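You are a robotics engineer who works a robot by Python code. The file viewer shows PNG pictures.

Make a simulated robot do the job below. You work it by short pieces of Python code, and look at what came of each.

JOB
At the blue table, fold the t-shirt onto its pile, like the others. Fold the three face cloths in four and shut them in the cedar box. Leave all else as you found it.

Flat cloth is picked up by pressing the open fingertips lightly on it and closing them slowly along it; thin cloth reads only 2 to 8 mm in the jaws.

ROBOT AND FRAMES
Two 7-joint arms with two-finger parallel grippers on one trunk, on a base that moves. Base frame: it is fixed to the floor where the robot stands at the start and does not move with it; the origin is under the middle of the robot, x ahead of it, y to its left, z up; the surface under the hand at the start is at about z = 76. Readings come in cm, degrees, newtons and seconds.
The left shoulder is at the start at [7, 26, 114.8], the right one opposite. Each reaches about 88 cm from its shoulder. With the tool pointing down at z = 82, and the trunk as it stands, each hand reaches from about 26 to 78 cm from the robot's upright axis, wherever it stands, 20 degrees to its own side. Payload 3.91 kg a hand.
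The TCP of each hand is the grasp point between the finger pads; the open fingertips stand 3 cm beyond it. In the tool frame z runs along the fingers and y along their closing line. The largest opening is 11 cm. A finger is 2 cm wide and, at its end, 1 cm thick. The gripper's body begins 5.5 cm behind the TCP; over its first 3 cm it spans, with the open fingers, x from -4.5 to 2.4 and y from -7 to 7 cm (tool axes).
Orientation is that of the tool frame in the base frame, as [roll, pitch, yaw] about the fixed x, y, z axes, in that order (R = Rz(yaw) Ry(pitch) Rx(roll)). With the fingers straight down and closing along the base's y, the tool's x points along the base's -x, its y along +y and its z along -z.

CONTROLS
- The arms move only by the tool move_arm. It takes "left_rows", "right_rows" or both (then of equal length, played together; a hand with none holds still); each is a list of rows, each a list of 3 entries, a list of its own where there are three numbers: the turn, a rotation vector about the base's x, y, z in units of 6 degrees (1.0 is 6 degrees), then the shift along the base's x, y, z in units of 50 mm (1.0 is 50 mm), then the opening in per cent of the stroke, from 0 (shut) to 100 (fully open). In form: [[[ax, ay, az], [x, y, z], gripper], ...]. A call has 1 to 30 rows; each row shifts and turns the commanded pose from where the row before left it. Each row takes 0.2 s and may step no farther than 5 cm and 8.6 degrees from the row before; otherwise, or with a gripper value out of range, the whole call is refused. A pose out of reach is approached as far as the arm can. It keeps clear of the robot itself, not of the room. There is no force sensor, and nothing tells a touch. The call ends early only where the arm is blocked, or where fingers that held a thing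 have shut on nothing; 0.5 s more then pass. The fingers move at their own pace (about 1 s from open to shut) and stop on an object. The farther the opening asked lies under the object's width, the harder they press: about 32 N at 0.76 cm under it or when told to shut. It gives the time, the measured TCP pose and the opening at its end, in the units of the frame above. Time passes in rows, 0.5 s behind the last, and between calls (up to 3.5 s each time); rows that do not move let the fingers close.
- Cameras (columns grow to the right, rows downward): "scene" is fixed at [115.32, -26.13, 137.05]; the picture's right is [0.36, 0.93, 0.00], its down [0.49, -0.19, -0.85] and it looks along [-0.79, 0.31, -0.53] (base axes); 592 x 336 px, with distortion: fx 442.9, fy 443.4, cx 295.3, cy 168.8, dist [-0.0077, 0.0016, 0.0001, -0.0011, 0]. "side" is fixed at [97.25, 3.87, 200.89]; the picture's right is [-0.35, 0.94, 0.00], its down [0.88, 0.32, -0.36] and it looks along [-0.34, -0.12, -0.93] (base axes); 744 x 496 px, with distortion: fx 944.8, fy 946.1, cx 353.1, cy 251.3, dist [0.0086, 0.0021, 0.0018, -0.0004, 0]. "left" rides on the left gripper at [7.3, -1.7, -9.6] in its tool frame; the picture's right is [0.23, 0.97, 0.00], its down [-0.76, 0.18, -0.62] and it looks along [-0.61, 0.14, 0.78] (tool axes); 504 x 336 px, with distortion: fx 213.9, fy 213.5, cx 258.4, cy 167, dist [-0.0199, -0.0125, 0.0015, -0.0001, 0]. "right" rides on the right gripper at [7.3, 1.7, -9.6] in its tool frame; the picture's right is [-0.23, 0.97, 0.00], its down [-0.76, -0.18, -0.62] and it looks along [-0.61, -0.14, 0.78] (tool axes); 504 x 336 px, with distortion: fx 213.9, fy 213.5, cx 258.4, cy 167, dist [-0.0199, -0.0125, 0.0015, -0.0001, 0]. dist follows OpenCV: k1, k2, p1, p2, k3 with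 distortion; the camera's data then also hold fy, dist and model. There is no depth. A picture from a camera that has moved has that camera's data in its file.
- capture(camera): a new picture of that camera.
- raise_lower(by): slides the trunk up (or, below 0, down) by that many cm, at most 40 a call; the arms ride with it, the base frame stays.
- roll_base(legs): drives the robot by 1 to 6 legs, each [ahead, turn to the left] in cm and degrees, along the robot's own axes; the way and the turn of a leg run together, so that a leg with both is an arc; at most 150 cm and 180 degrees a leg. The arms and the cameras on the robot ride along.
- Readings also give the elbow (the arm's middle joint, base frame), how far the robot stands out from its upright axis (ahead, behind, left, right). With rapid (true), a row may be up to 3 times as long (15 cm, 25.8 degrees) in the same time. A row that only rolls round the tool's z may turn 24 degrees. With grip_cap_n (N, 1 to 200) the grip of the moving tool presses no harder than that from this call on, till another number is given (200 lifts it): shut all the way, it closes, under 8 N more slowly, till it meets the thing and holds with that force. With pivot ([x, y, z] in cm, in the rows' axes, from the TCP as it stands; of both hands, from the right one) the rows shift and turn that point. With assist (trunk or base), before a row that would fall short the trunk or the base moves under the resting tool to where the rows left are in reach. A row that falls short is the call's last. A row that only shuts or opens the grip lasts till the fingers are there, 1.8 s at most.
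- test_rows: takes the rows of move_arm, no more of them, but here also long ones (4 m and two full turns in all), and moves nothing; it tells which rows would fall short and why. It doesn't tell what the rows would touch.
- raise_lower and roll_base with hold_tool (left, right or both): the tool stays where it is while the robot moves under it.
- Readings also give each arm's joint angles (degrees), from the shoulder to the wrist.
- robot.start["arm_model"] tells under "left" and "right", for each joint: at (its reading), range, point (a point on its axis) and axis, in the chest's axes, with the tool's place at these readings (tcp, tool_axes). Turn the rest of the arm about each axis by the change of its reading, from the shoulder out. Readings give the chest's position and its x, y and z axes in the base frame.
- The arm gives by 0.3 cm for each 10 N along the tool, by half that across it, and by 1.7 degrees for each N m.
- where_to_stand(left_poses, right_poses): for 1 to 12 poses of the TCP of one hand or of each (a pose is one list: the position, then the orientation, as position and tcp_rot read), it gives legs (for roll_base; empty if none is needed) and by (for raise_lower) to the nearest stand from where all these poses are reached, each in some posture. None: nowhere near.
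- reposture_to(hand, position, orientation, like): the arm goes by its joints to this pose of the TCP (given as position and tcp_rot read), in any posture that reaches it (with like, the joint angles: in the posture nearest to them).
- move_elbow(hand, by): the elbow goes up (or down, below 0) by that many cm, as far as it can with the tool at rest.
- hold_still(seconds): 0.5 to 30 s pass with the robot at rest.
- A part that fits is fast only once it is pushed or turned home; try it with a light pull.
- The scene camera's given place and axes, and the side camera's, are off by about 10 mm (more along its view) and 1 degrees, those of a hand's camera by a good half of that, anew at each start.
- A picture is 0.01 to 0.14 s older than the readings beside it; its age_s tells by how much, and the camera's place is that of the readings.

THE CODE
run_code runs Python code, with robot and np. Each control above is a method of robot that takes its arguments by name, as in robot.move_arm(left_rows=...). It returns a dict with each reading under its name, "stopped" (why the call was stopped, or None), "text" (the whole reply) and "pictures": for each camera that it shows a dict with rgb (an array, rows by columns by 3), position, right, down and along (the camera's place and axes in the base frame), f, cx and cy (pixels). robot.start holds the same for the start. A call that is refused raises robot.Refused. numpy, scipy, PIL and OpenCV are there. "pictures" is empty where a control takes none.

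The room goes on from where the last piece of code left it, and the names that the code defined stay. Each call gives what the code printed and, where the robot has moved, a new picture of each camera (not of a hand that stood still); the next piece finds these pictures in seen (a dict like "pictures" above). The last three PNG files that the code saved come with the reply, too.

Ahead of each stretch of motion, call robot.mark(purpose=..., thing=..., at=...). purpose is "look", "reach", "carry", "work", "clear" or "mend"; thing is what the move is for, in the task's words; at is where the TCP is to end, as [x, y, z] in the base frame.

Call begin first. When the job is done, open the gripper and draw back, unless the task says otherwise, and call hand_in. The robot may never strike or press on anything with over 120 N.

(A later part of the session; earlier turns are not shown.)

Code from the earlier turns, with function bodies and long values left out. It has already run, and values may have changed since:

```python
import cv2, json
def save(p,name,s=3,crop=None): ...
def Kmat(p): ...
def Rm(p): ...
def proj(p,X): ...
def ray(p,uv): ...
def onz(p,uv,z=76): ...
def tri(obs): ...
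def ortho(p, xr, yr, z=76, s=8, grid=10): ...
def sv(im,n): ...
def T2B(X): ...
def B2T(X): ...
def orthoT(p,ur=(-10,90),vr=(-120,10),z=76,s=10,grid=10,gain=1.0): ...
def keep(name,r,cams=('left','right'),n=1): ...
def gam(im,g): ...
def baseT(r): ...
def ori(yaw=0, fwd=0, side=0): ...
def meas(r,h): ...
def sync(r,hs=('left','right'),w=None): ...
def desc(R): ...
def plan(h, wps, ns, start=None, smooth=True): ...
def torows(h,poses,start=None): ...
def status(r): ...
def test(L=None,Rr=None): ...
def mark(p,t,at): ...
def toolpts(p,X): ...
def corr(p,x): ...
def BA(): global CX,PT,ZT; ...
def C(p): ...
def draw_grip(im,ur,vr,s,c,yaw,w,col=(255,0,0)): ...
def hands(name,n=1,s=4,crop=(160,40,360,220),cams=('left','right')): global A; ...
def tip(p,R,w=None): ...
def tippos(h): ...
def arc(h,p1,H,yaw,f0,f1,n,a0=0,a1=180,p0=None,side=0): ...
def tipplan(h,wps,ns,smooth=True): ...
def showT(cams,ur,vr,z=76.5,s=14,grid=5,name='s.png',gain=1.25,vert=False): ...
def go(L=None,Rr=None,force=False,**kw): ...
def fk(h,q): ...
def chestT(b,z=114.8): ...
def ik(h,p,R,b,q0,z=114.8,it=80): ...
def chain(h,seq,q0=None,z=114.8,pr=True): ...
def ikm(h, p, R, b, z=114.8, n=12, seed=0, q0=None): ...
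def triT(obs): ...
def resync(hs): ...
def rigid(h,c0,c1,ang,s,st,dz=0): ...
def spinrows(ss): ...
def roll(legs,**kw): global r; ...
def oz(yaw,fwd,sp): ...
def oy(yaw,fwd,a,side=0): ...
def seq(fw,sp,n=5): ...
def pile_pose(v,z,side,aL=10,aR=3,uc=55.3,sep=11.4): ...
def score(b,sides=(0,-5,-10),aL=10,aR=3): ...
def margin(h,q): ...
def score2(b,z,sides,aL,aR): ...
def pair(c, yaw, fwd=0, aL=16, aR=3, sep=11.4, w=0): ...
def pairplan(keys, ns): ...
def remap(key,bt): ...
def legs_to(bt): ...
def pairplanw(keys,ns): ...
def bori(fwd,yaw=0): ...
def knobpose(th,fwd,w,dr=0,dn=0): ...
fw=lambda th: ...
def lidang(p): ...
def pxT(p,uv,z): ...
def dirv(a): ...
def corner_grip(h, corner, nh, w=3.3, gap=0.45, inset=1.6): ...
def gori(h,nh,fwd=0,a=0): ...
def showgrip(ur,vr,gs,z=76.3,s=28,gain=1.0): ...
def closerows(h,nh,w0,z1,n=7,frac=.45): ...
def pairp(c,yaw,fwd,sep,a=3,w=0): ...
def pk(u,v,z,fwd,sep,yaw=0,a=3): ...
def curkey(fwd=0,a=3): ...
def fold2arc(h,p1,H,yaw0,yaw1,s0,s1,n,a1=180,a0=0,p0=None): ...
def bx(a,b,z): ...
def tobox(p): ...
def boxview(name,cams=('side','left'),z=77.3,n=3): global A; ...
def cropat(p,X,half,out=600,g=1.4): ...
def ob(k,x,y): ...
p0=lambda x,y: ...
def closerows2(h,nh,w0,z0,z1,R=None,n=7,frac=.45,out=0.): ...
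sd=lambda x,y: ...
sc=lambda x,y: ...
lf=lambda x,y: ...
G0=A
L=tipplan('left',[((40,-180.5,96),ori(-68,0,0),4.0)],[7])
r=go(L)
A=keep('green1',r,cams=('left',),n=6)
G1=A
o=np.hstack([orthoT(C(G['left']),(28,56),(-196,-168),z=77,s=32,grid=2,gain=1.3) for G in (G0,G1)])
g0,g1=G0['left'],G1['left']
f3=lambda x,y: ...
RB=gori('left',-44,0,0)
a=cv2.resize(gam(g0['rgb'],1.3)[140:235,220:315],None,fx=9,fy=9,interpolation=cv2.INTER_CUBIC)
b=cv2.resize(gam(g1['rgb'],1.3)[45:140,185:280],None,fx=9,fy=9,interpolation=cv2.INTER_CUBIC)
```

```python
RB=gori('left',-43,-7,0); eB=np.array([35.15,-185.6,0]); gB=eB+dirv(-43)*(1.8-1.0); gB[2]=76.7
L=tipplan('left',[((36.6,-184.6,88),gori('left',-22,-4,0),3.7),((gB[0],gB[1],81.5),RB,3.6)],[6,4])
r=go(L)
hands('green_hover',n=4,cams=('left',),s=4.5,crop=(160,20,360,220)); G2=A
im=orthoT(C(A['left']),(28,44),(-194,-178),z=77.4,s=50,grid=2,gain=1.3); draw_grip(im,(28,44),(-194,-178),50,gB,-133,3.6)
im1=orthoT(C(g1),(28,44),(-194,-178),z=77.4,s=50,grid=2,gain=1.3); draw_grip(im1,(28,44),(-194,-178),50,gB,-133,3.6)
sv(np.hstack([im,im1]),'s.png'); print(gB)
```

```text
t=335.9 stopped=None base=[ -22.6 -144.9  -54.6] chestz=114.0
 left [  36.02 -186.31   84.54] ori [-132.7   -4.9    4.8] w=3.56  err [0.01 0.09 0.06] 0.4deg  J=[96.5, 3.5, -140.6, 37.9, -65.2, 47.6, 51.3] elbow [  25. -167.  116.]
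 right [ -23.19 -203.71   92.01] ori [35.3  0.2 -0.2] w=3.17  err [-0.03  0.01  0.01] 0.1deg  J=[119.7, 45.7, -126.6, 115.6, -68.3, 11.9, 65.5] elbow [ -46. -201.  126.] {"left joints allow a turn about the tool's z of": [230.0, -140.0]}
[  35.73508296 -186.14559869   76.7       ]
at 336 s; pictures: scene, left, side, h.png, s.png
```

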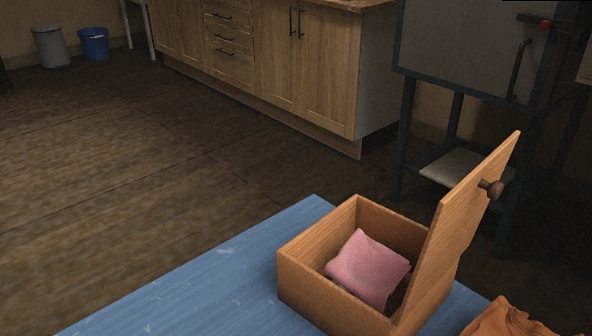

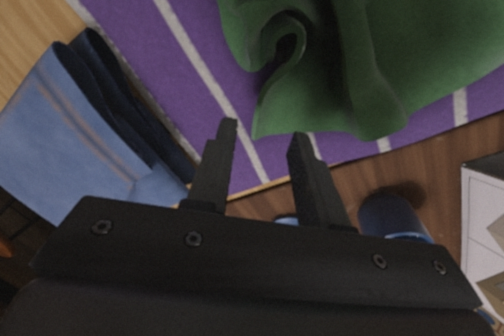

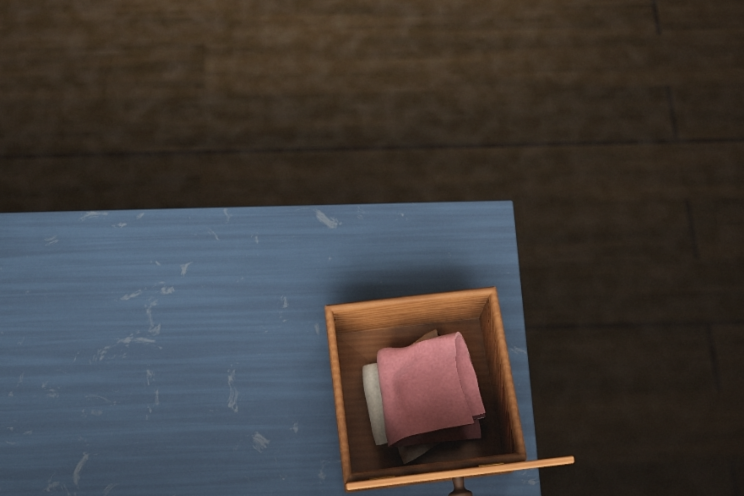

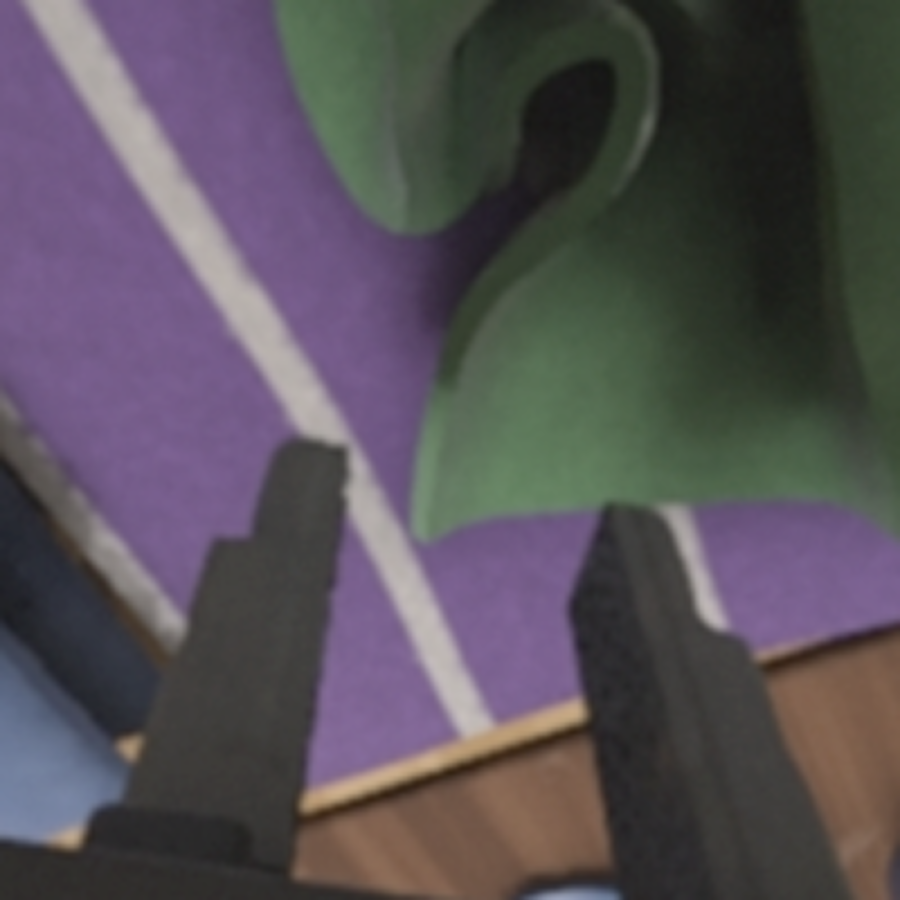

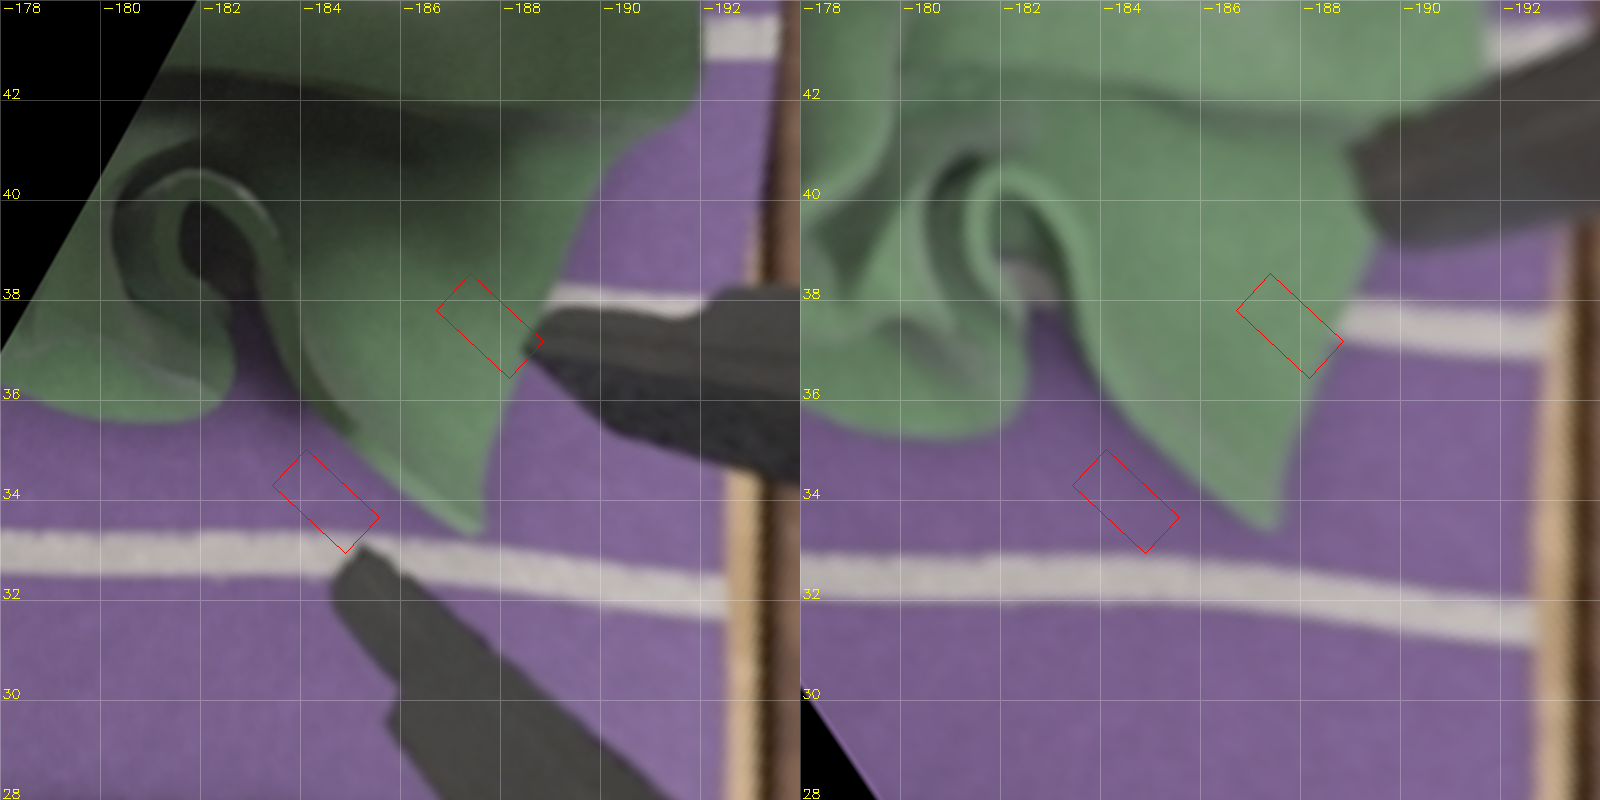

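```python
gB=eB+dirv(-43)*0.55+dirv(47)*.1; gB[2]=76.7
L=tipplan('left',[((gB[0],gB[1],78.8),RB,3.6),((gB[0],gB[1],77.3),RB,3.6),(gB,RB,3.6)],[2,2,2])
r=go(L)
hands('green_down',n=3,cams=('left',),s=4.5,crop=(160,20,360,220))
```

```text
t=337.5 stopped=None base=[ -22.6 -144.9  -54.6] chestz=114.0
 left [  35.9  -186.1    79.74] ori [-132.8   -4.9    4.8] w=3.56  err [0.01 0.05 0.06] 0.4deg  J=[91.1, 2.8, -141.0, 34.4, -61.8, 46.1, 52.1] elbow [  25. -167.  112.]
 right [ -23.21 -203.69   92.02] ori [35.3  0.2 -0.2] w=3.17  err [-0.04  0.03  0.02] 0.1deg  J=[119.7, 45.7, -126.6, 115.6, -68.3, 11.9, 65.5] elbow [ -46. -201.  126.] {"left joints allow a turn about the tool's z of": [230.0, -130.0]}
at 337 s; pictures: scene, left, side, h.png
```

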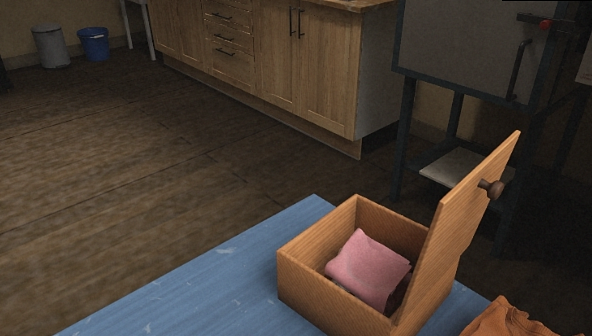

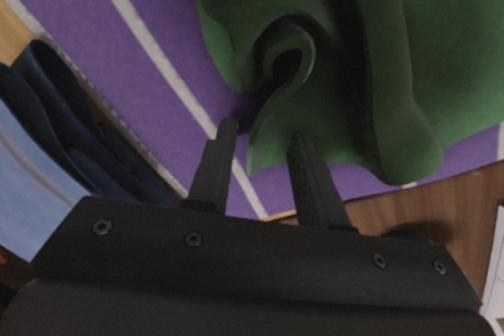

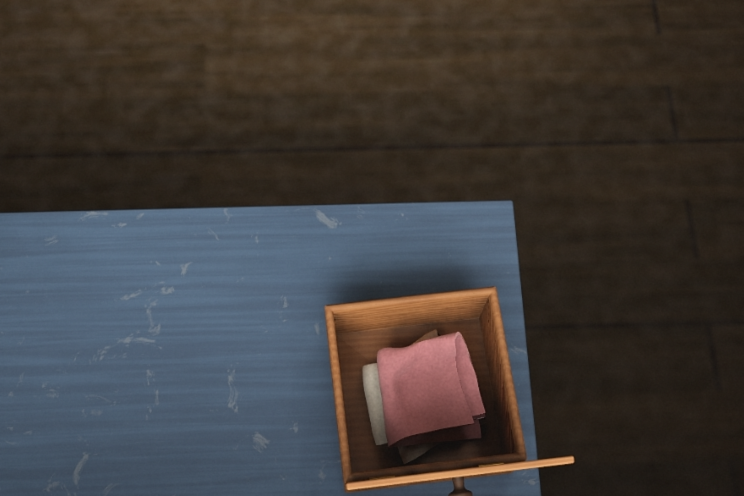

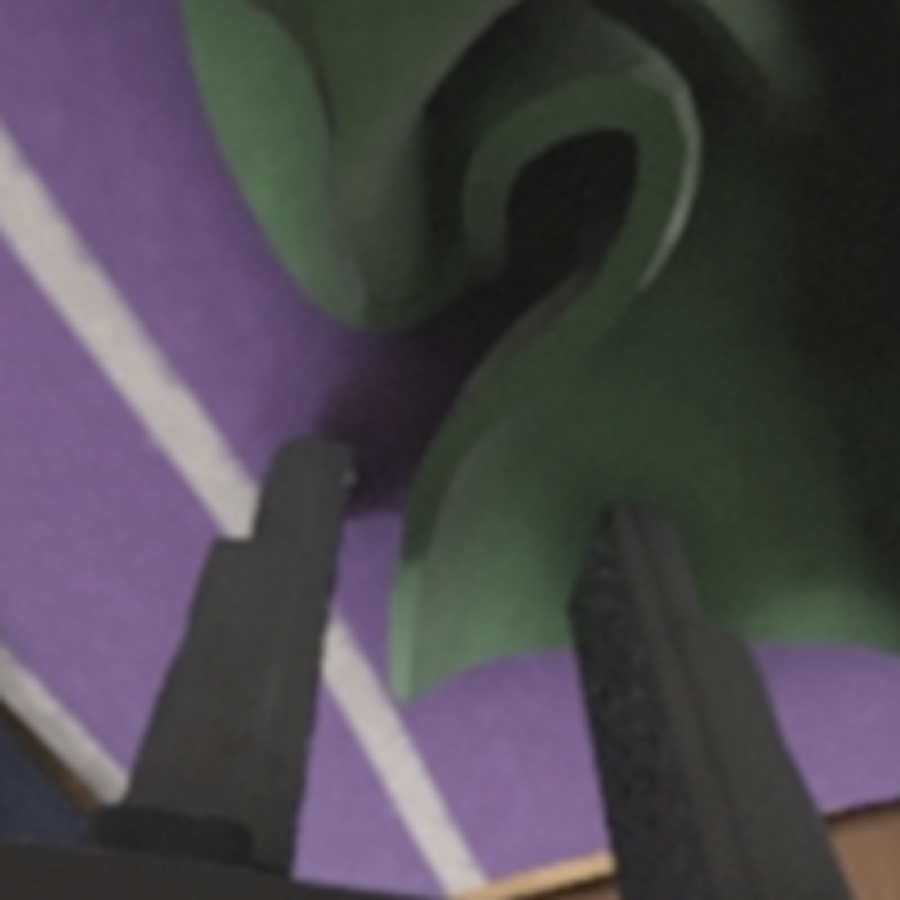

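```python
L=closerows('left',137,3.6,76.5)
r=go(L)
mark('carry','green face cloth',(40,-52,112))
t=tippos('left')
L=tipplan('left',[(t+[.1,.1,2],None,0),(t+[1.5,2.0,8],gori('left',-38,-3,0),0)],[2,3])
r=go(L)
hands('green_up',n=2,cams=('left',),s=2.6,crop=(60,0,460,260))
```

```text
t=339.9 stopped=None base=[ -22.6 -144.9  -54.6] chestz=113.9
 left [  36.79 -186.81   79.62] ori [-133.1   -4.7    4.2] w=0.56  err [-0.29  0.45  0.14] 0.7deg  J=[87.9, -0.7, -146.9, 23.9, -61.7, 53.7, 48.6] elbow [  23. -168.  110.]
 right [ -23.22 -203.67   92.02] ori [35.3  0.2 -0.2] w=3.17  err [-0.06  0.04  0.02] 0.1deg  J=[119.7, 45.7, -126.6, 115.6, -68.3, 11.9, 65.5] elbow [ -46. -201.  126.] {"left joints allow a turn about the tool's z of": [0.0, 0.0]}
Traceback (most recent call last):
  File "code135", line 6, in <module>
    r=go(L)
  File "code20", line 13, in go
    if 'every row is in reach' not in t or 'short' in t: raise RuntimeError(t)
                                                         ^^^^^^^^^^^^^^^^^^^^^
RuntimeError: left hand would fall short: row 1 (row 1: joint 3 at its end (1 is at the shoulder); short by 0.8 cm and 0.0 degrees; another posture of the arm reaches the last pose; with assist the robot looks for a place from which the rows are in reach)
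at 340 s; pictures: scene, left, side
```

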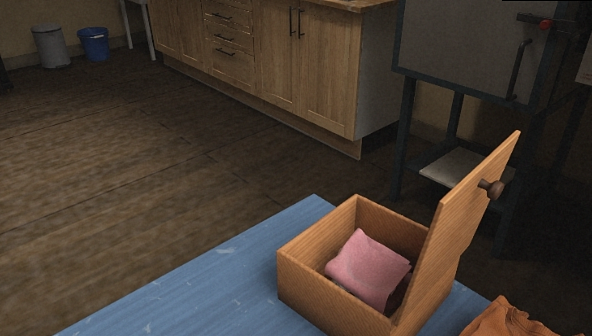

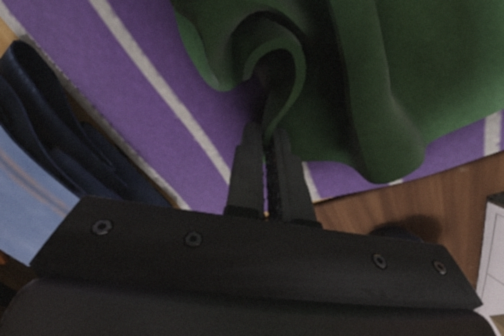

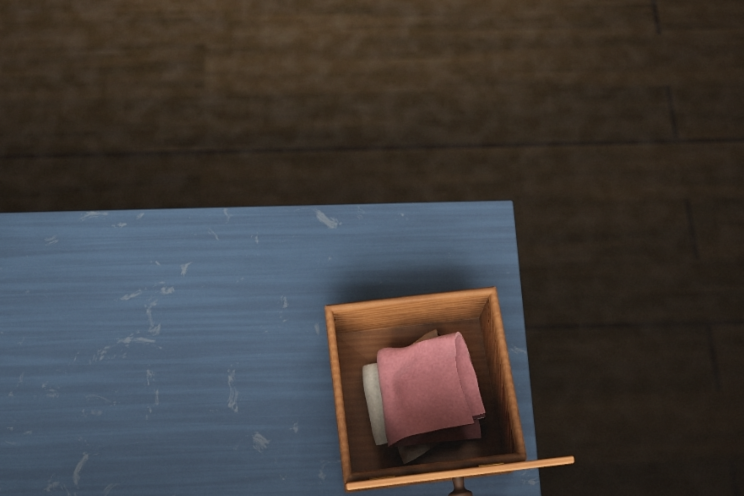

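```python
print(r['text'][:600])
sync(r,('left',)); t=tippos('left')
L=tipplan('left',[(t+[0,.4,2],gori('left',-42,-3,0),0),(t+[1.2,2.5,8],gori('left',-36,0,0),0)],[2,3])
r=go(L)
hands('green_up',n=2,cams=('left',),s=2.6,crop=(60,0,460,260))
```

```text
t: 339.9
left_position: [140.35, -153.73, 79.62]
left_tcp_rot: [-173.7, 0.2, 68.6]
left_gripper_width: 0.56
left_joint angles: [87.9, -0.7, -146.9, 23.9, -61.7, 53.7, 48.6]
left_elbow: [120.5, -141.4, 109.9]
right_position: [90.82, -191.58, 92.02]
right_tcp_rot: [-179.7, 0.0, -123.0]
right_gripper_width: 3.17
right_joint angles: [119.7, 45.7, -126.6, 115.6, -68.3, 11.9, 65.5]
right_elbow: [69.1, -197.7, 126.3]
left joints allow a turn about the tool's z of: [0.0, 0.0]
trunk travel left (down, up): [-64.9, 29.1]
robot x, y, heading: [69.7, -136.72, -32.9]
stands out: [76.0, 28.0, 34.0, 59.0]
ch
t=341.4 stopped=None base=[ -22.6 -144.9  -54.6] chestz=113.8
 left [  37.87 -184.23   87.57] ori [-125.9   -0.5    0.4] w=0.29  err [ 0.13 -0.13 -0.07] 0.6deg  J=[100.3, 15.3, -122.2, 52.9, -72.2, 25.9, 57.7] elbow [  30. -162.  119.]
 right [ -23.22 -203.67   92.04] ori [35.3  0.2 -0.2] w=3.17  err [-0.05  0.05  0.04] 0.1deg  J=[119.9, 45.7, -126.6, 115.6, -68.4, 12.1, 65.5] elbow [ -46. -201.  126.] {"left joints allow a turn about the tool's z of": [240.0, -120.0]}
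at 341 s; pictures: scene, left, side, h.png
```

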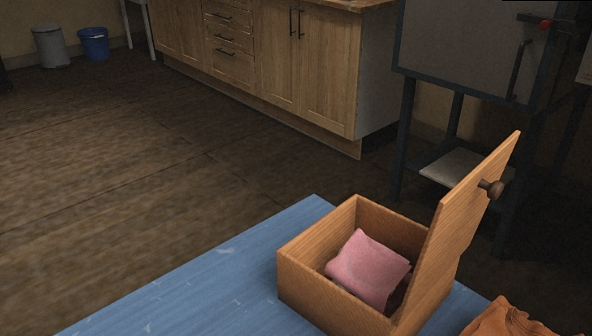

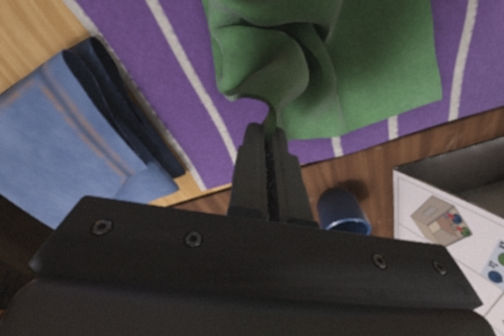

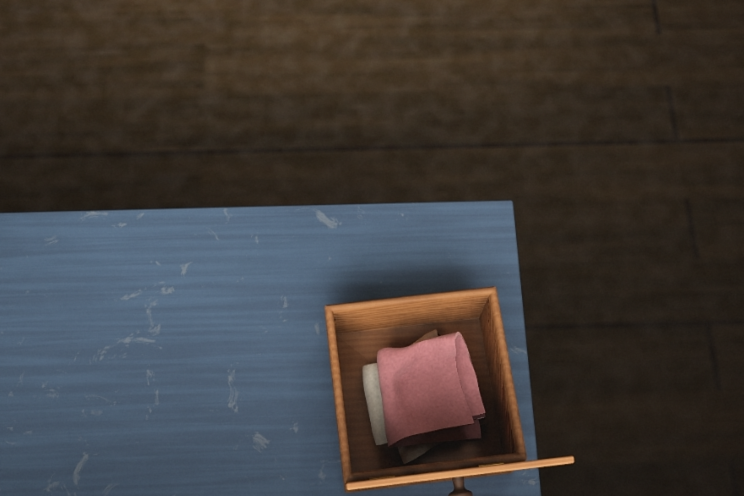

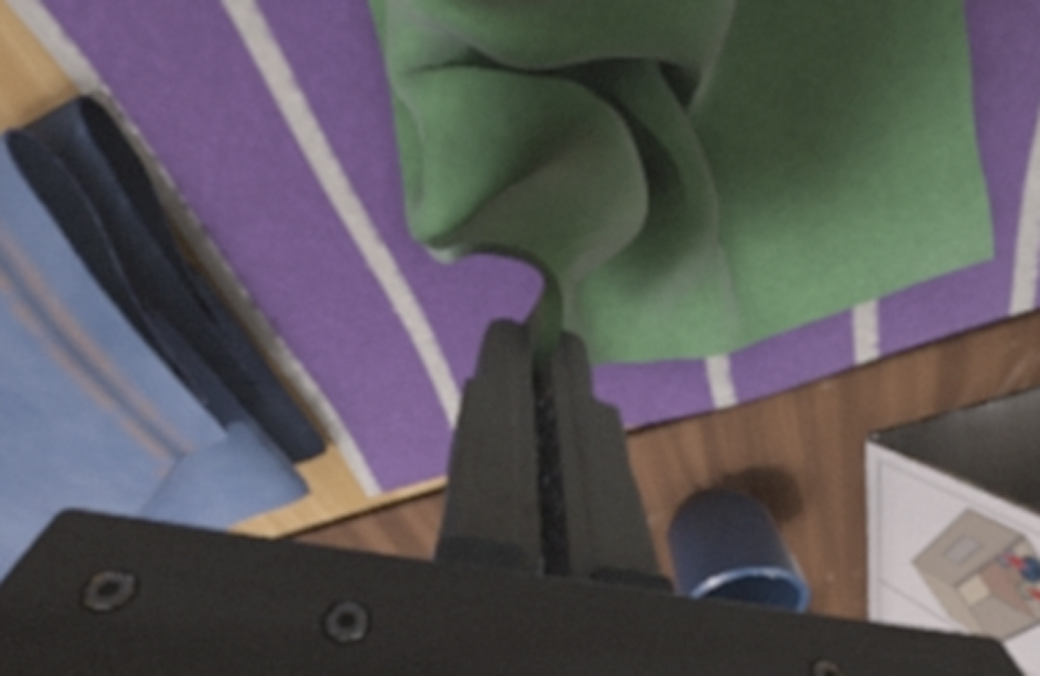

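```python
L=tipplan('left',[((39.8,-181.3,97),gori('left',-38,6,0),0),((39,-179.5,109),gori('left',-42,16,0),0),((33,-178.5,117),gori('left',-48,14,0),0),((19,-179.5,119),gori('left',-54,5,0),0)],[5,5,4,5])
r=go(L)
hands('green_hang',n=2,cams=('left',),s=2.6,crop=(0,0,504,260))
```

```text
t=346.5 stopped=None base=[ -22.6 -144.9  -54.6] chestz=114.0
 left [  18.92 -179.46  121.94] ori [-143.8    2.5   -4. ] w=0.29  err [ 0.07 -0.18 -0.05] 0.5deg  J=[147.6, 8.8, -124.7, 84.2, -73.8, 54.0, 67.8] elbow [  18. -152.  145.]
 right [ -23.2  -203.7    92.02] ori [35.3  0.2 -0.2] w=3.17  err [-0.03  0.02  0.02] 0.1deg  J=[119.6, 45.7, -126.6, 115.6, -68.3, 11.9, 65.5] elbow [ -46. -201.  126.] {"left joints allow a turn about the tool's z of": [250.0, -110.0]}
at 347 s; pictures: scene, left, side, h.png
```

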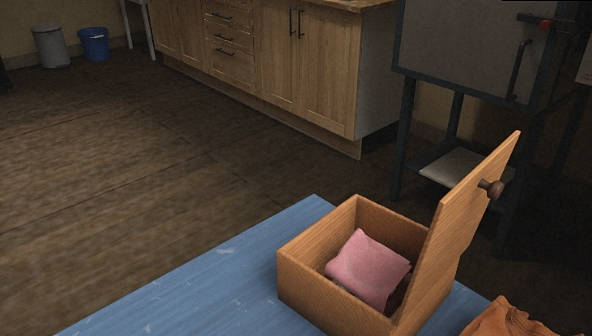

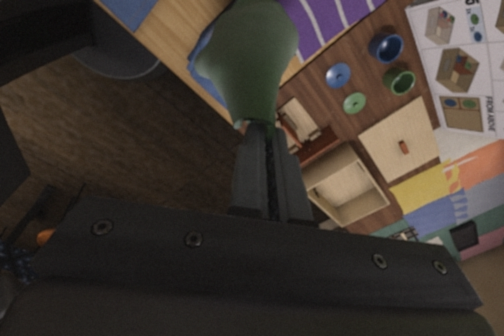

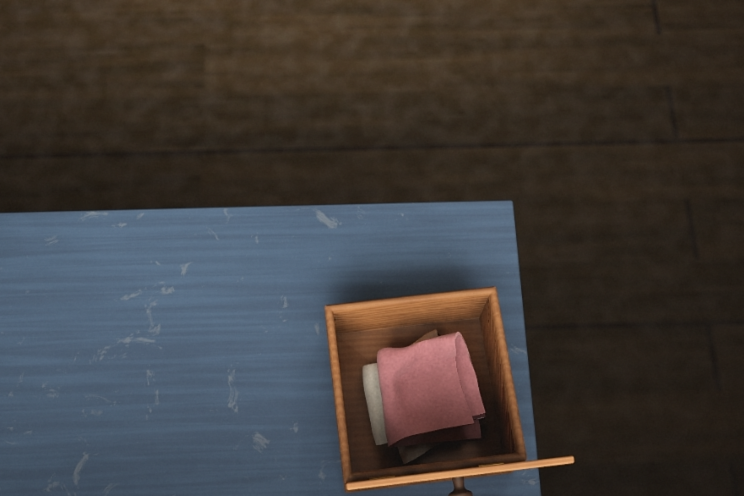

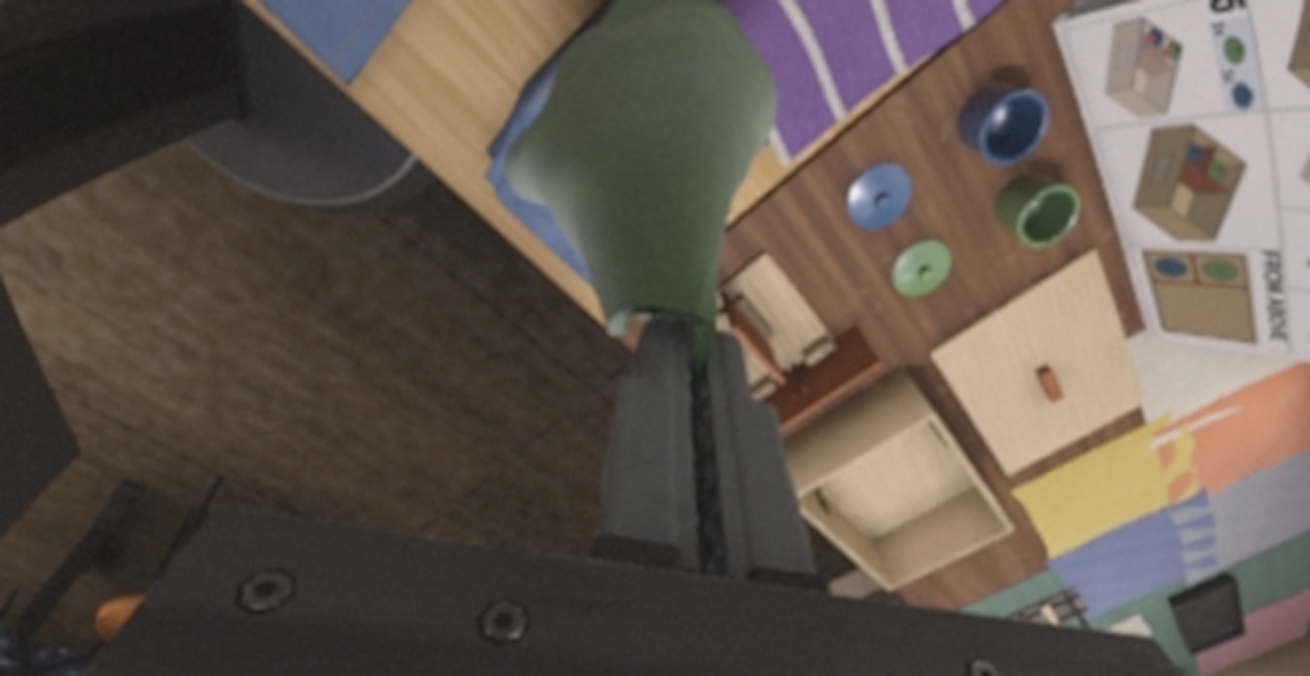

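```python
A=keep('green_hang',r,cams=('left','right'),n=8)
o=orthoT(C(A['left']),(-10,80),(-330,-160),z=76.3,s=10,grid=10,gain=1.2); sv(o,'fl.png')
sv(cv2.resize(gam(A['left']['rgb'],1.1)[110:290,340:504],None,fx=7,fy=7,interpolation=cv2.INTER_CUBIC),'z.png')
```

```text
at 350 s; pictures: fl.png, z.png
```

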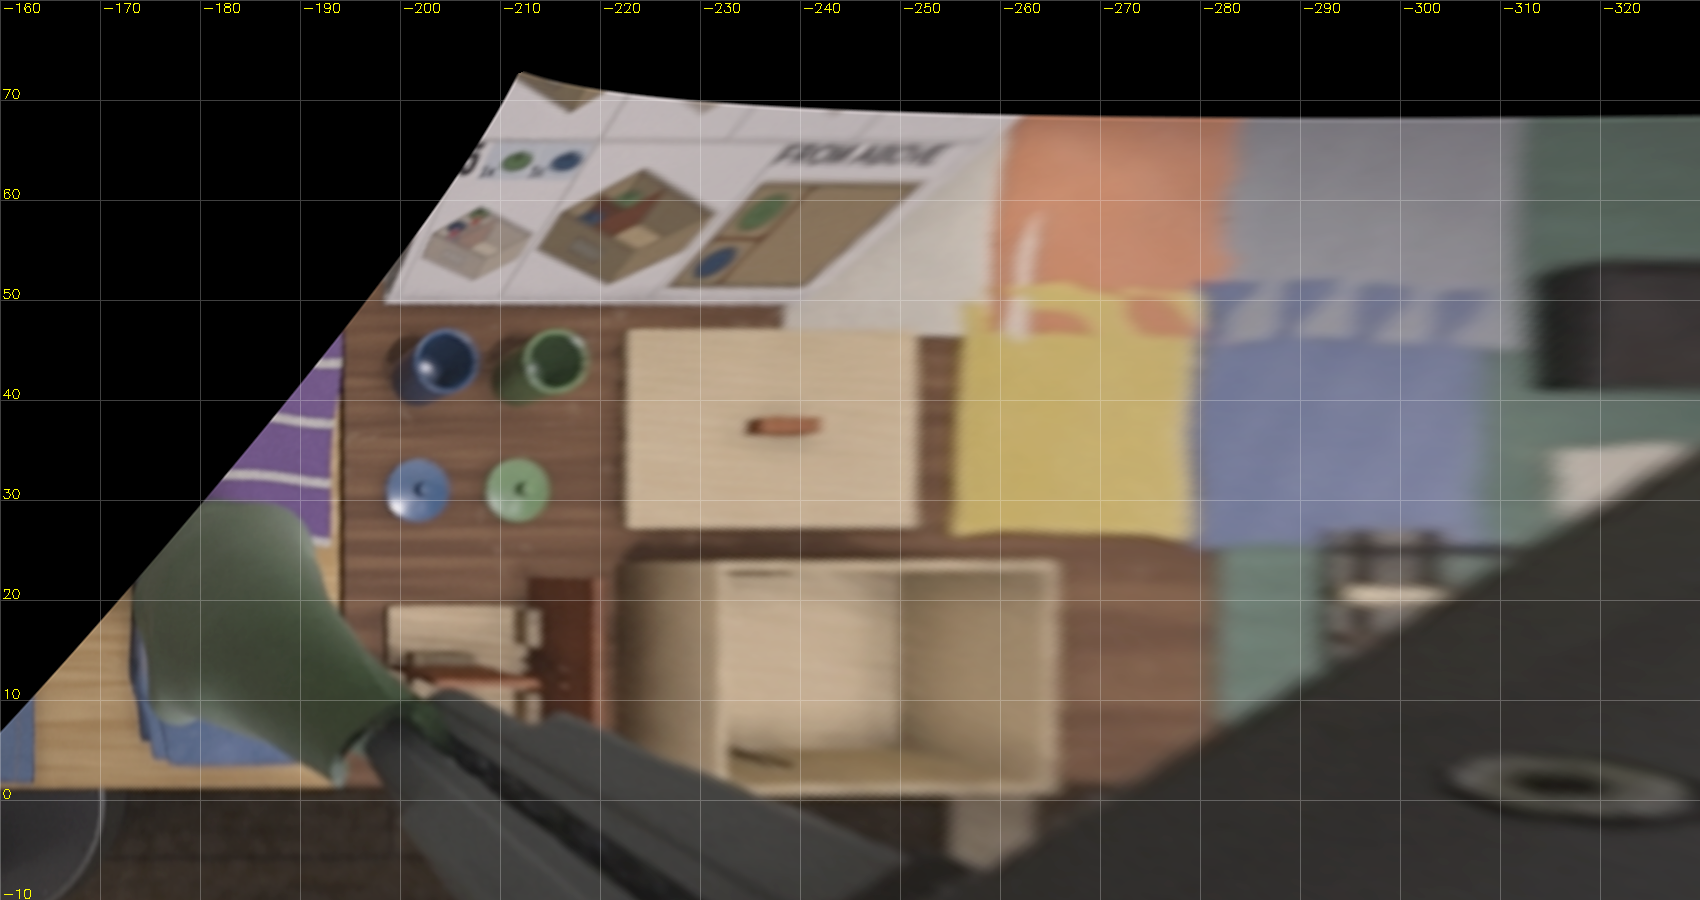

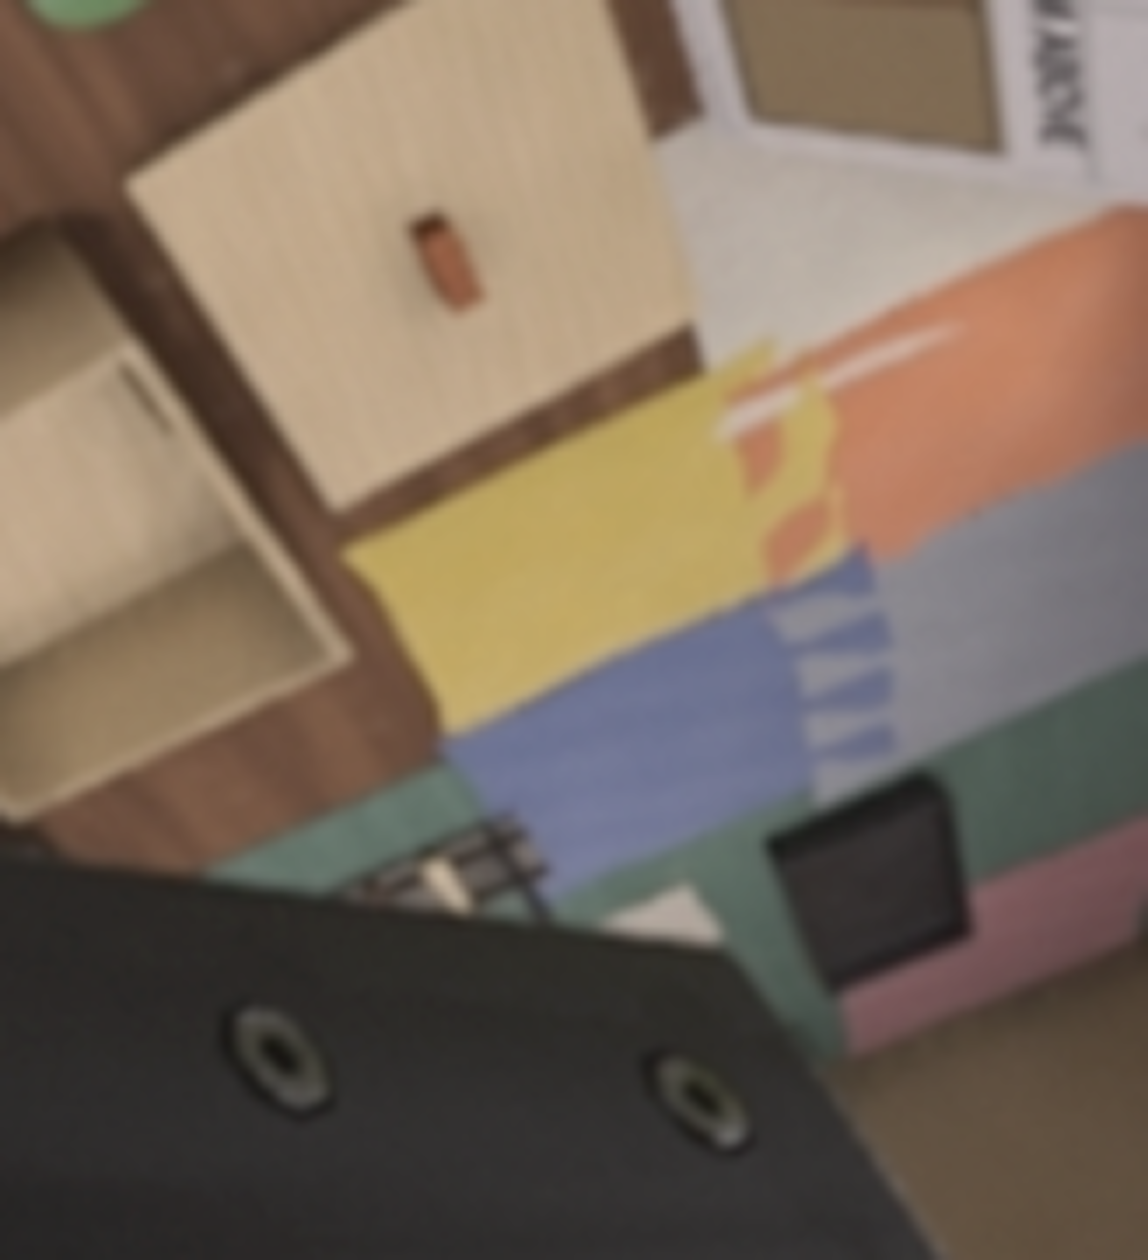

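```python
roll([[-37,-35],[-67.5,0],[22,90]])
A=keep('green_back',r,cams=('left','right','side','scene'),n=3)
print(tippos('left'))
sv(np.hstack([cv2.resize(gam(A['left']['rgb'],1.3)[0:260,100:420],None,fx=2.5,fy=2.5,interpolation=cv2.INTER_CUBIC),cv2.resize(gam(A['scene']['rgb'],1.4)[76:336,100:460],None,fx=2.5,fy=2.5,interpolation=cv2.INTER_CUBIC)]),'h.png')
```

```text
{'cut short': 'leg 3'} None
t=362.9 stopped=None base=[-20.3 -57.8   0.1] chestz=114.0
 left [ 31.86 -43.9  121.9 ] ori [-88.8   4.7   0.1] w=0.27  err [0. 0. 0.] 0.0deg  J=[147.5, 8.6, -124.7, 84.1, -74.0, 54.0, 67.6] elbow [  9. -29. 145.]
 right [ 27.49 -92.26  91.99] ori [90.3  0.3  0. ] w=3.17  err [0. 0. 0.] 0.0deg  J=[119.5, 45.7, -126.4, 115.6, -68.4, 11.8, 65.5] elbow [  13. -109.  126.] 
[ 32.1067428  -43.89615025 118.91008784]
at 363 s; pictures: scene, right, left, side, h.png
```

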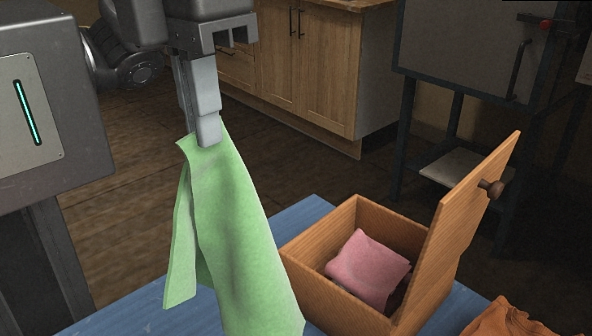

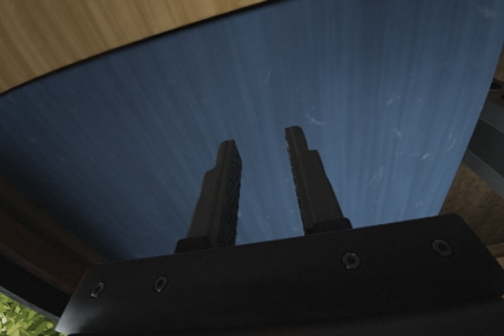

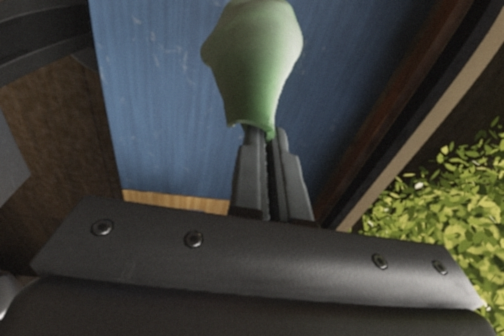

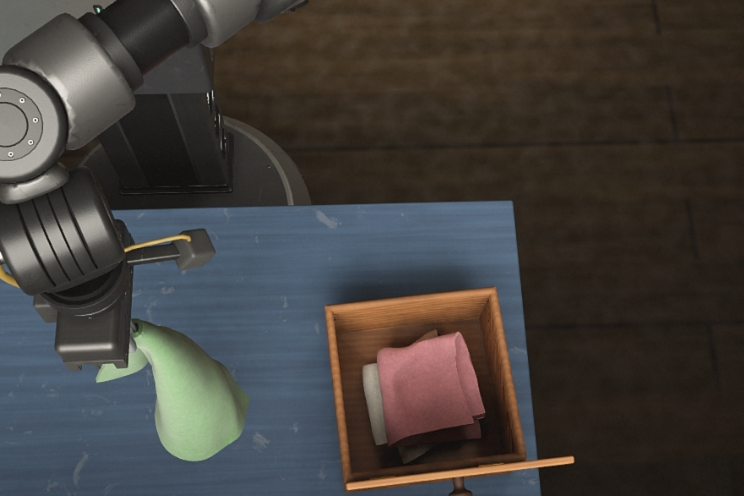

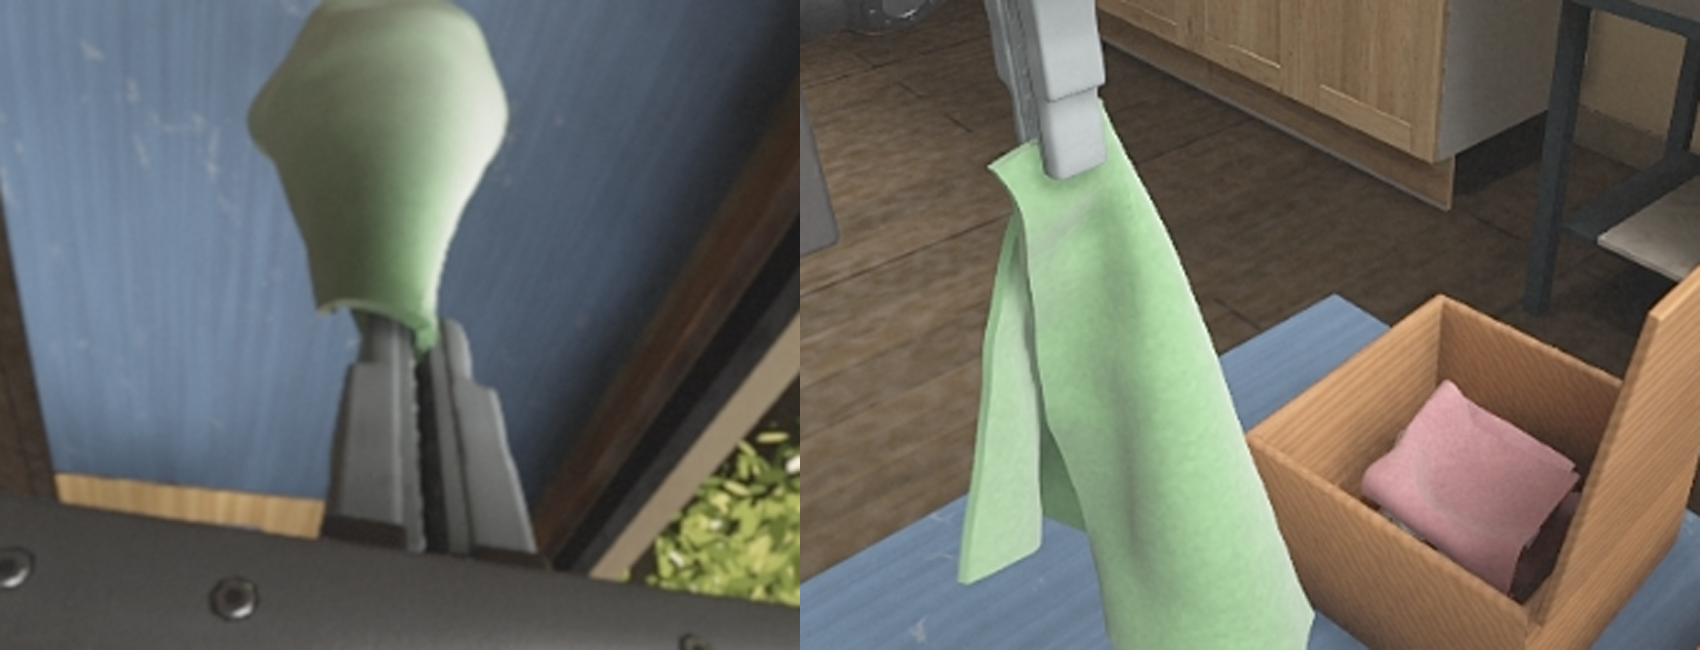

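```python
for nm,obs in dict(A=[(A['scene'],(164,309)),(A['side'],(96,380))],D=[(A['scene'],(304,323)),(A['side'],(249,400))],B=[(A['scene'],(176,142)),(A['side'],(100,350))]).items():
    q=triT(obs); print(nm,q[0],np.round([np.linalg.norm(e) for e in q[1]],1))
Dp=np.array([42.,-66,76]); dd=dirv(135)
def dk(s,h,a): return (Dp+dd*s+[0,0,h],gori('left',45,0,a),0)
L=tipplan('left',[((38,-56,114),gori('left',22,3,12),0),dk(-2,33,25),dk(6,28.5,25),dk(14,22.5,22),dk(22,14,15),dk(31.5,2,5)],[5,4,3,4,4,5])
q=test(L)
sv(cv2.resize(gam(A['side']['rgb'],1.1)[300:480,70:280],None,fx=5,fy=5,interpolation=cv2.INTER_CUBIC),'z.png')
```

```text
A [ 31.5 -50.5 102.7] [0.6 0.5]
D [ 32.7 -34.9  89.7] [11.8 12.9]
B [ 32.4 -46.4 119.6] [7.  6.1]
every row is in reach
at 366 s; pictures: scene, side, z.png
```

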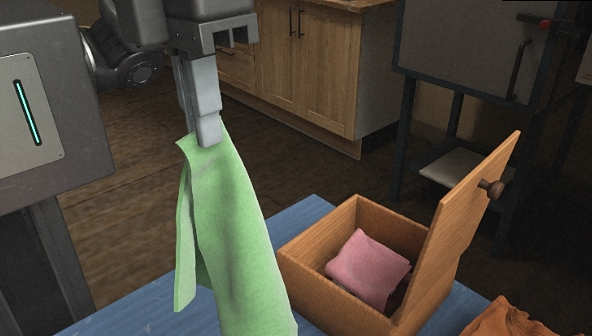

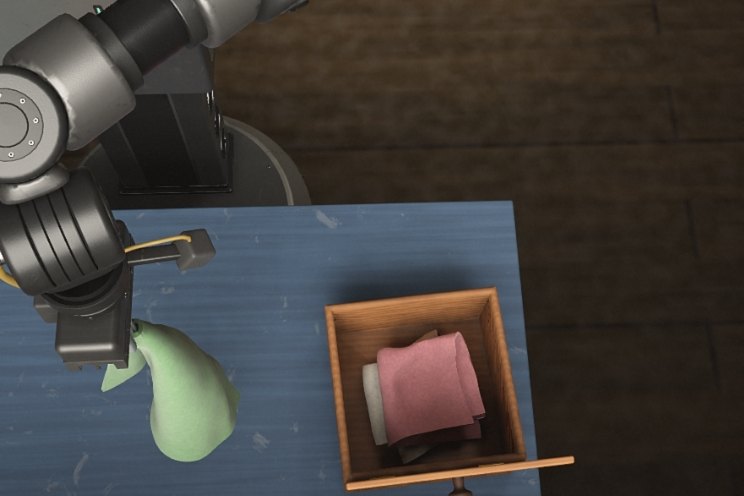

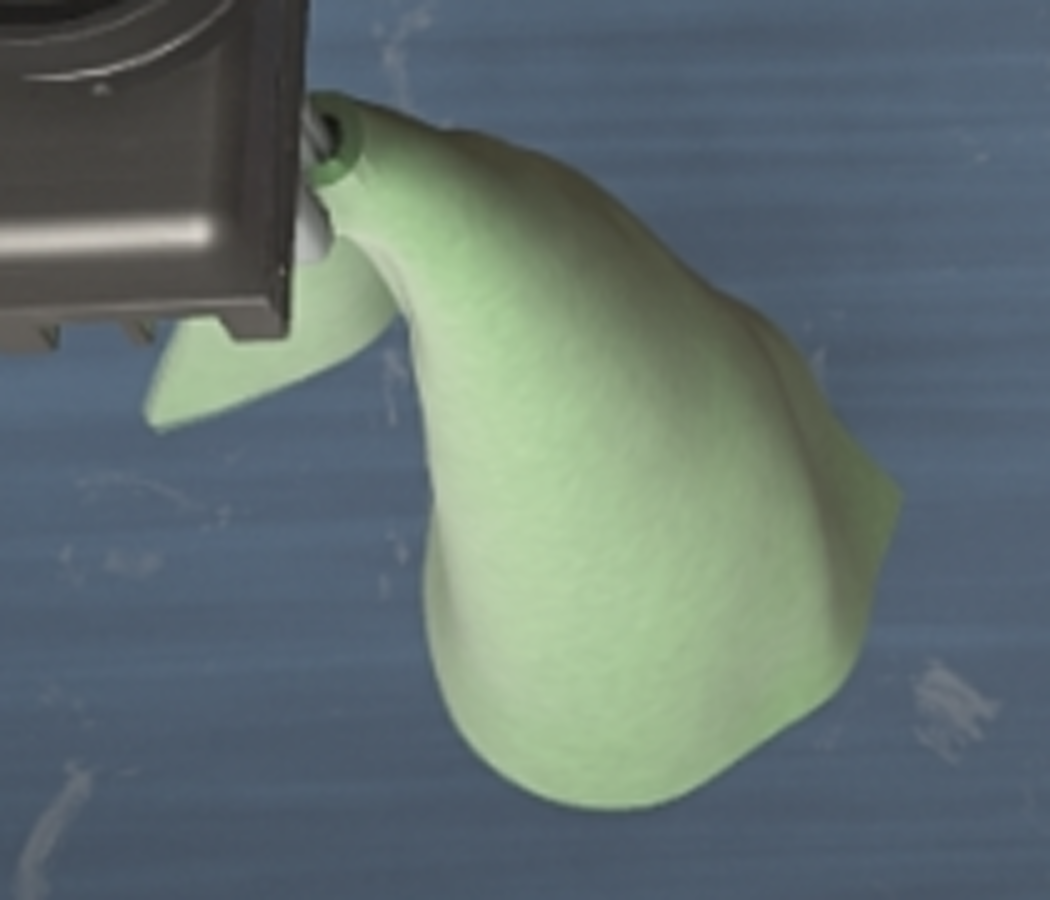

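```python
mark('work','green face cloth',(19.7,-43.7,81))
L=tipplan('left',[dk(-3,33.5,22)],[7],smooth=False)
L+= [tip(*dk(s,h,a)) for s,h,a in[(0,31.5,22),(3.6,28.7,22),(7.4,25.9,22),(11.2,23,21),(14.6,20.2,20),(17,18,19)]]
r=go(L)
A=keep('green_lay1',r,cams=('left','right','side','scene'),n=2)
showT(['side'],(10,48),(-72,-32),z=76.3,s=22,grid=2,name='s.png',gain=1.1)
```

```text
t=369.6 stopped=None base=[-20.3 -57.8   0.1] chestz=114.0
 left [ 29.28 -53.16  96.87] ori [-45.2  13.5 -13.6] w=0.27  err [-0.01  0.13  0.03] 0.3deg  J=[112.4, 16.2, -104.1, 115.4, -62.6, 0.5, 145.3] elbow [ 22. -24. 128.]
 right [ 27.49 -92.21  92.02] ori [90.3  0.3  0. ] w=3.17  err [-0.    0.05  0.03] 0.0deg  J=[119.5, 45.7, -126.5, 115.6, -68.3, 11.8, 65.4] elbow [  13. -109.  126.] {"left joints allow a turn about the tool's z of": [320.0, -30.0]}
at 370 s; pictures: scene, left, side, s.png
```

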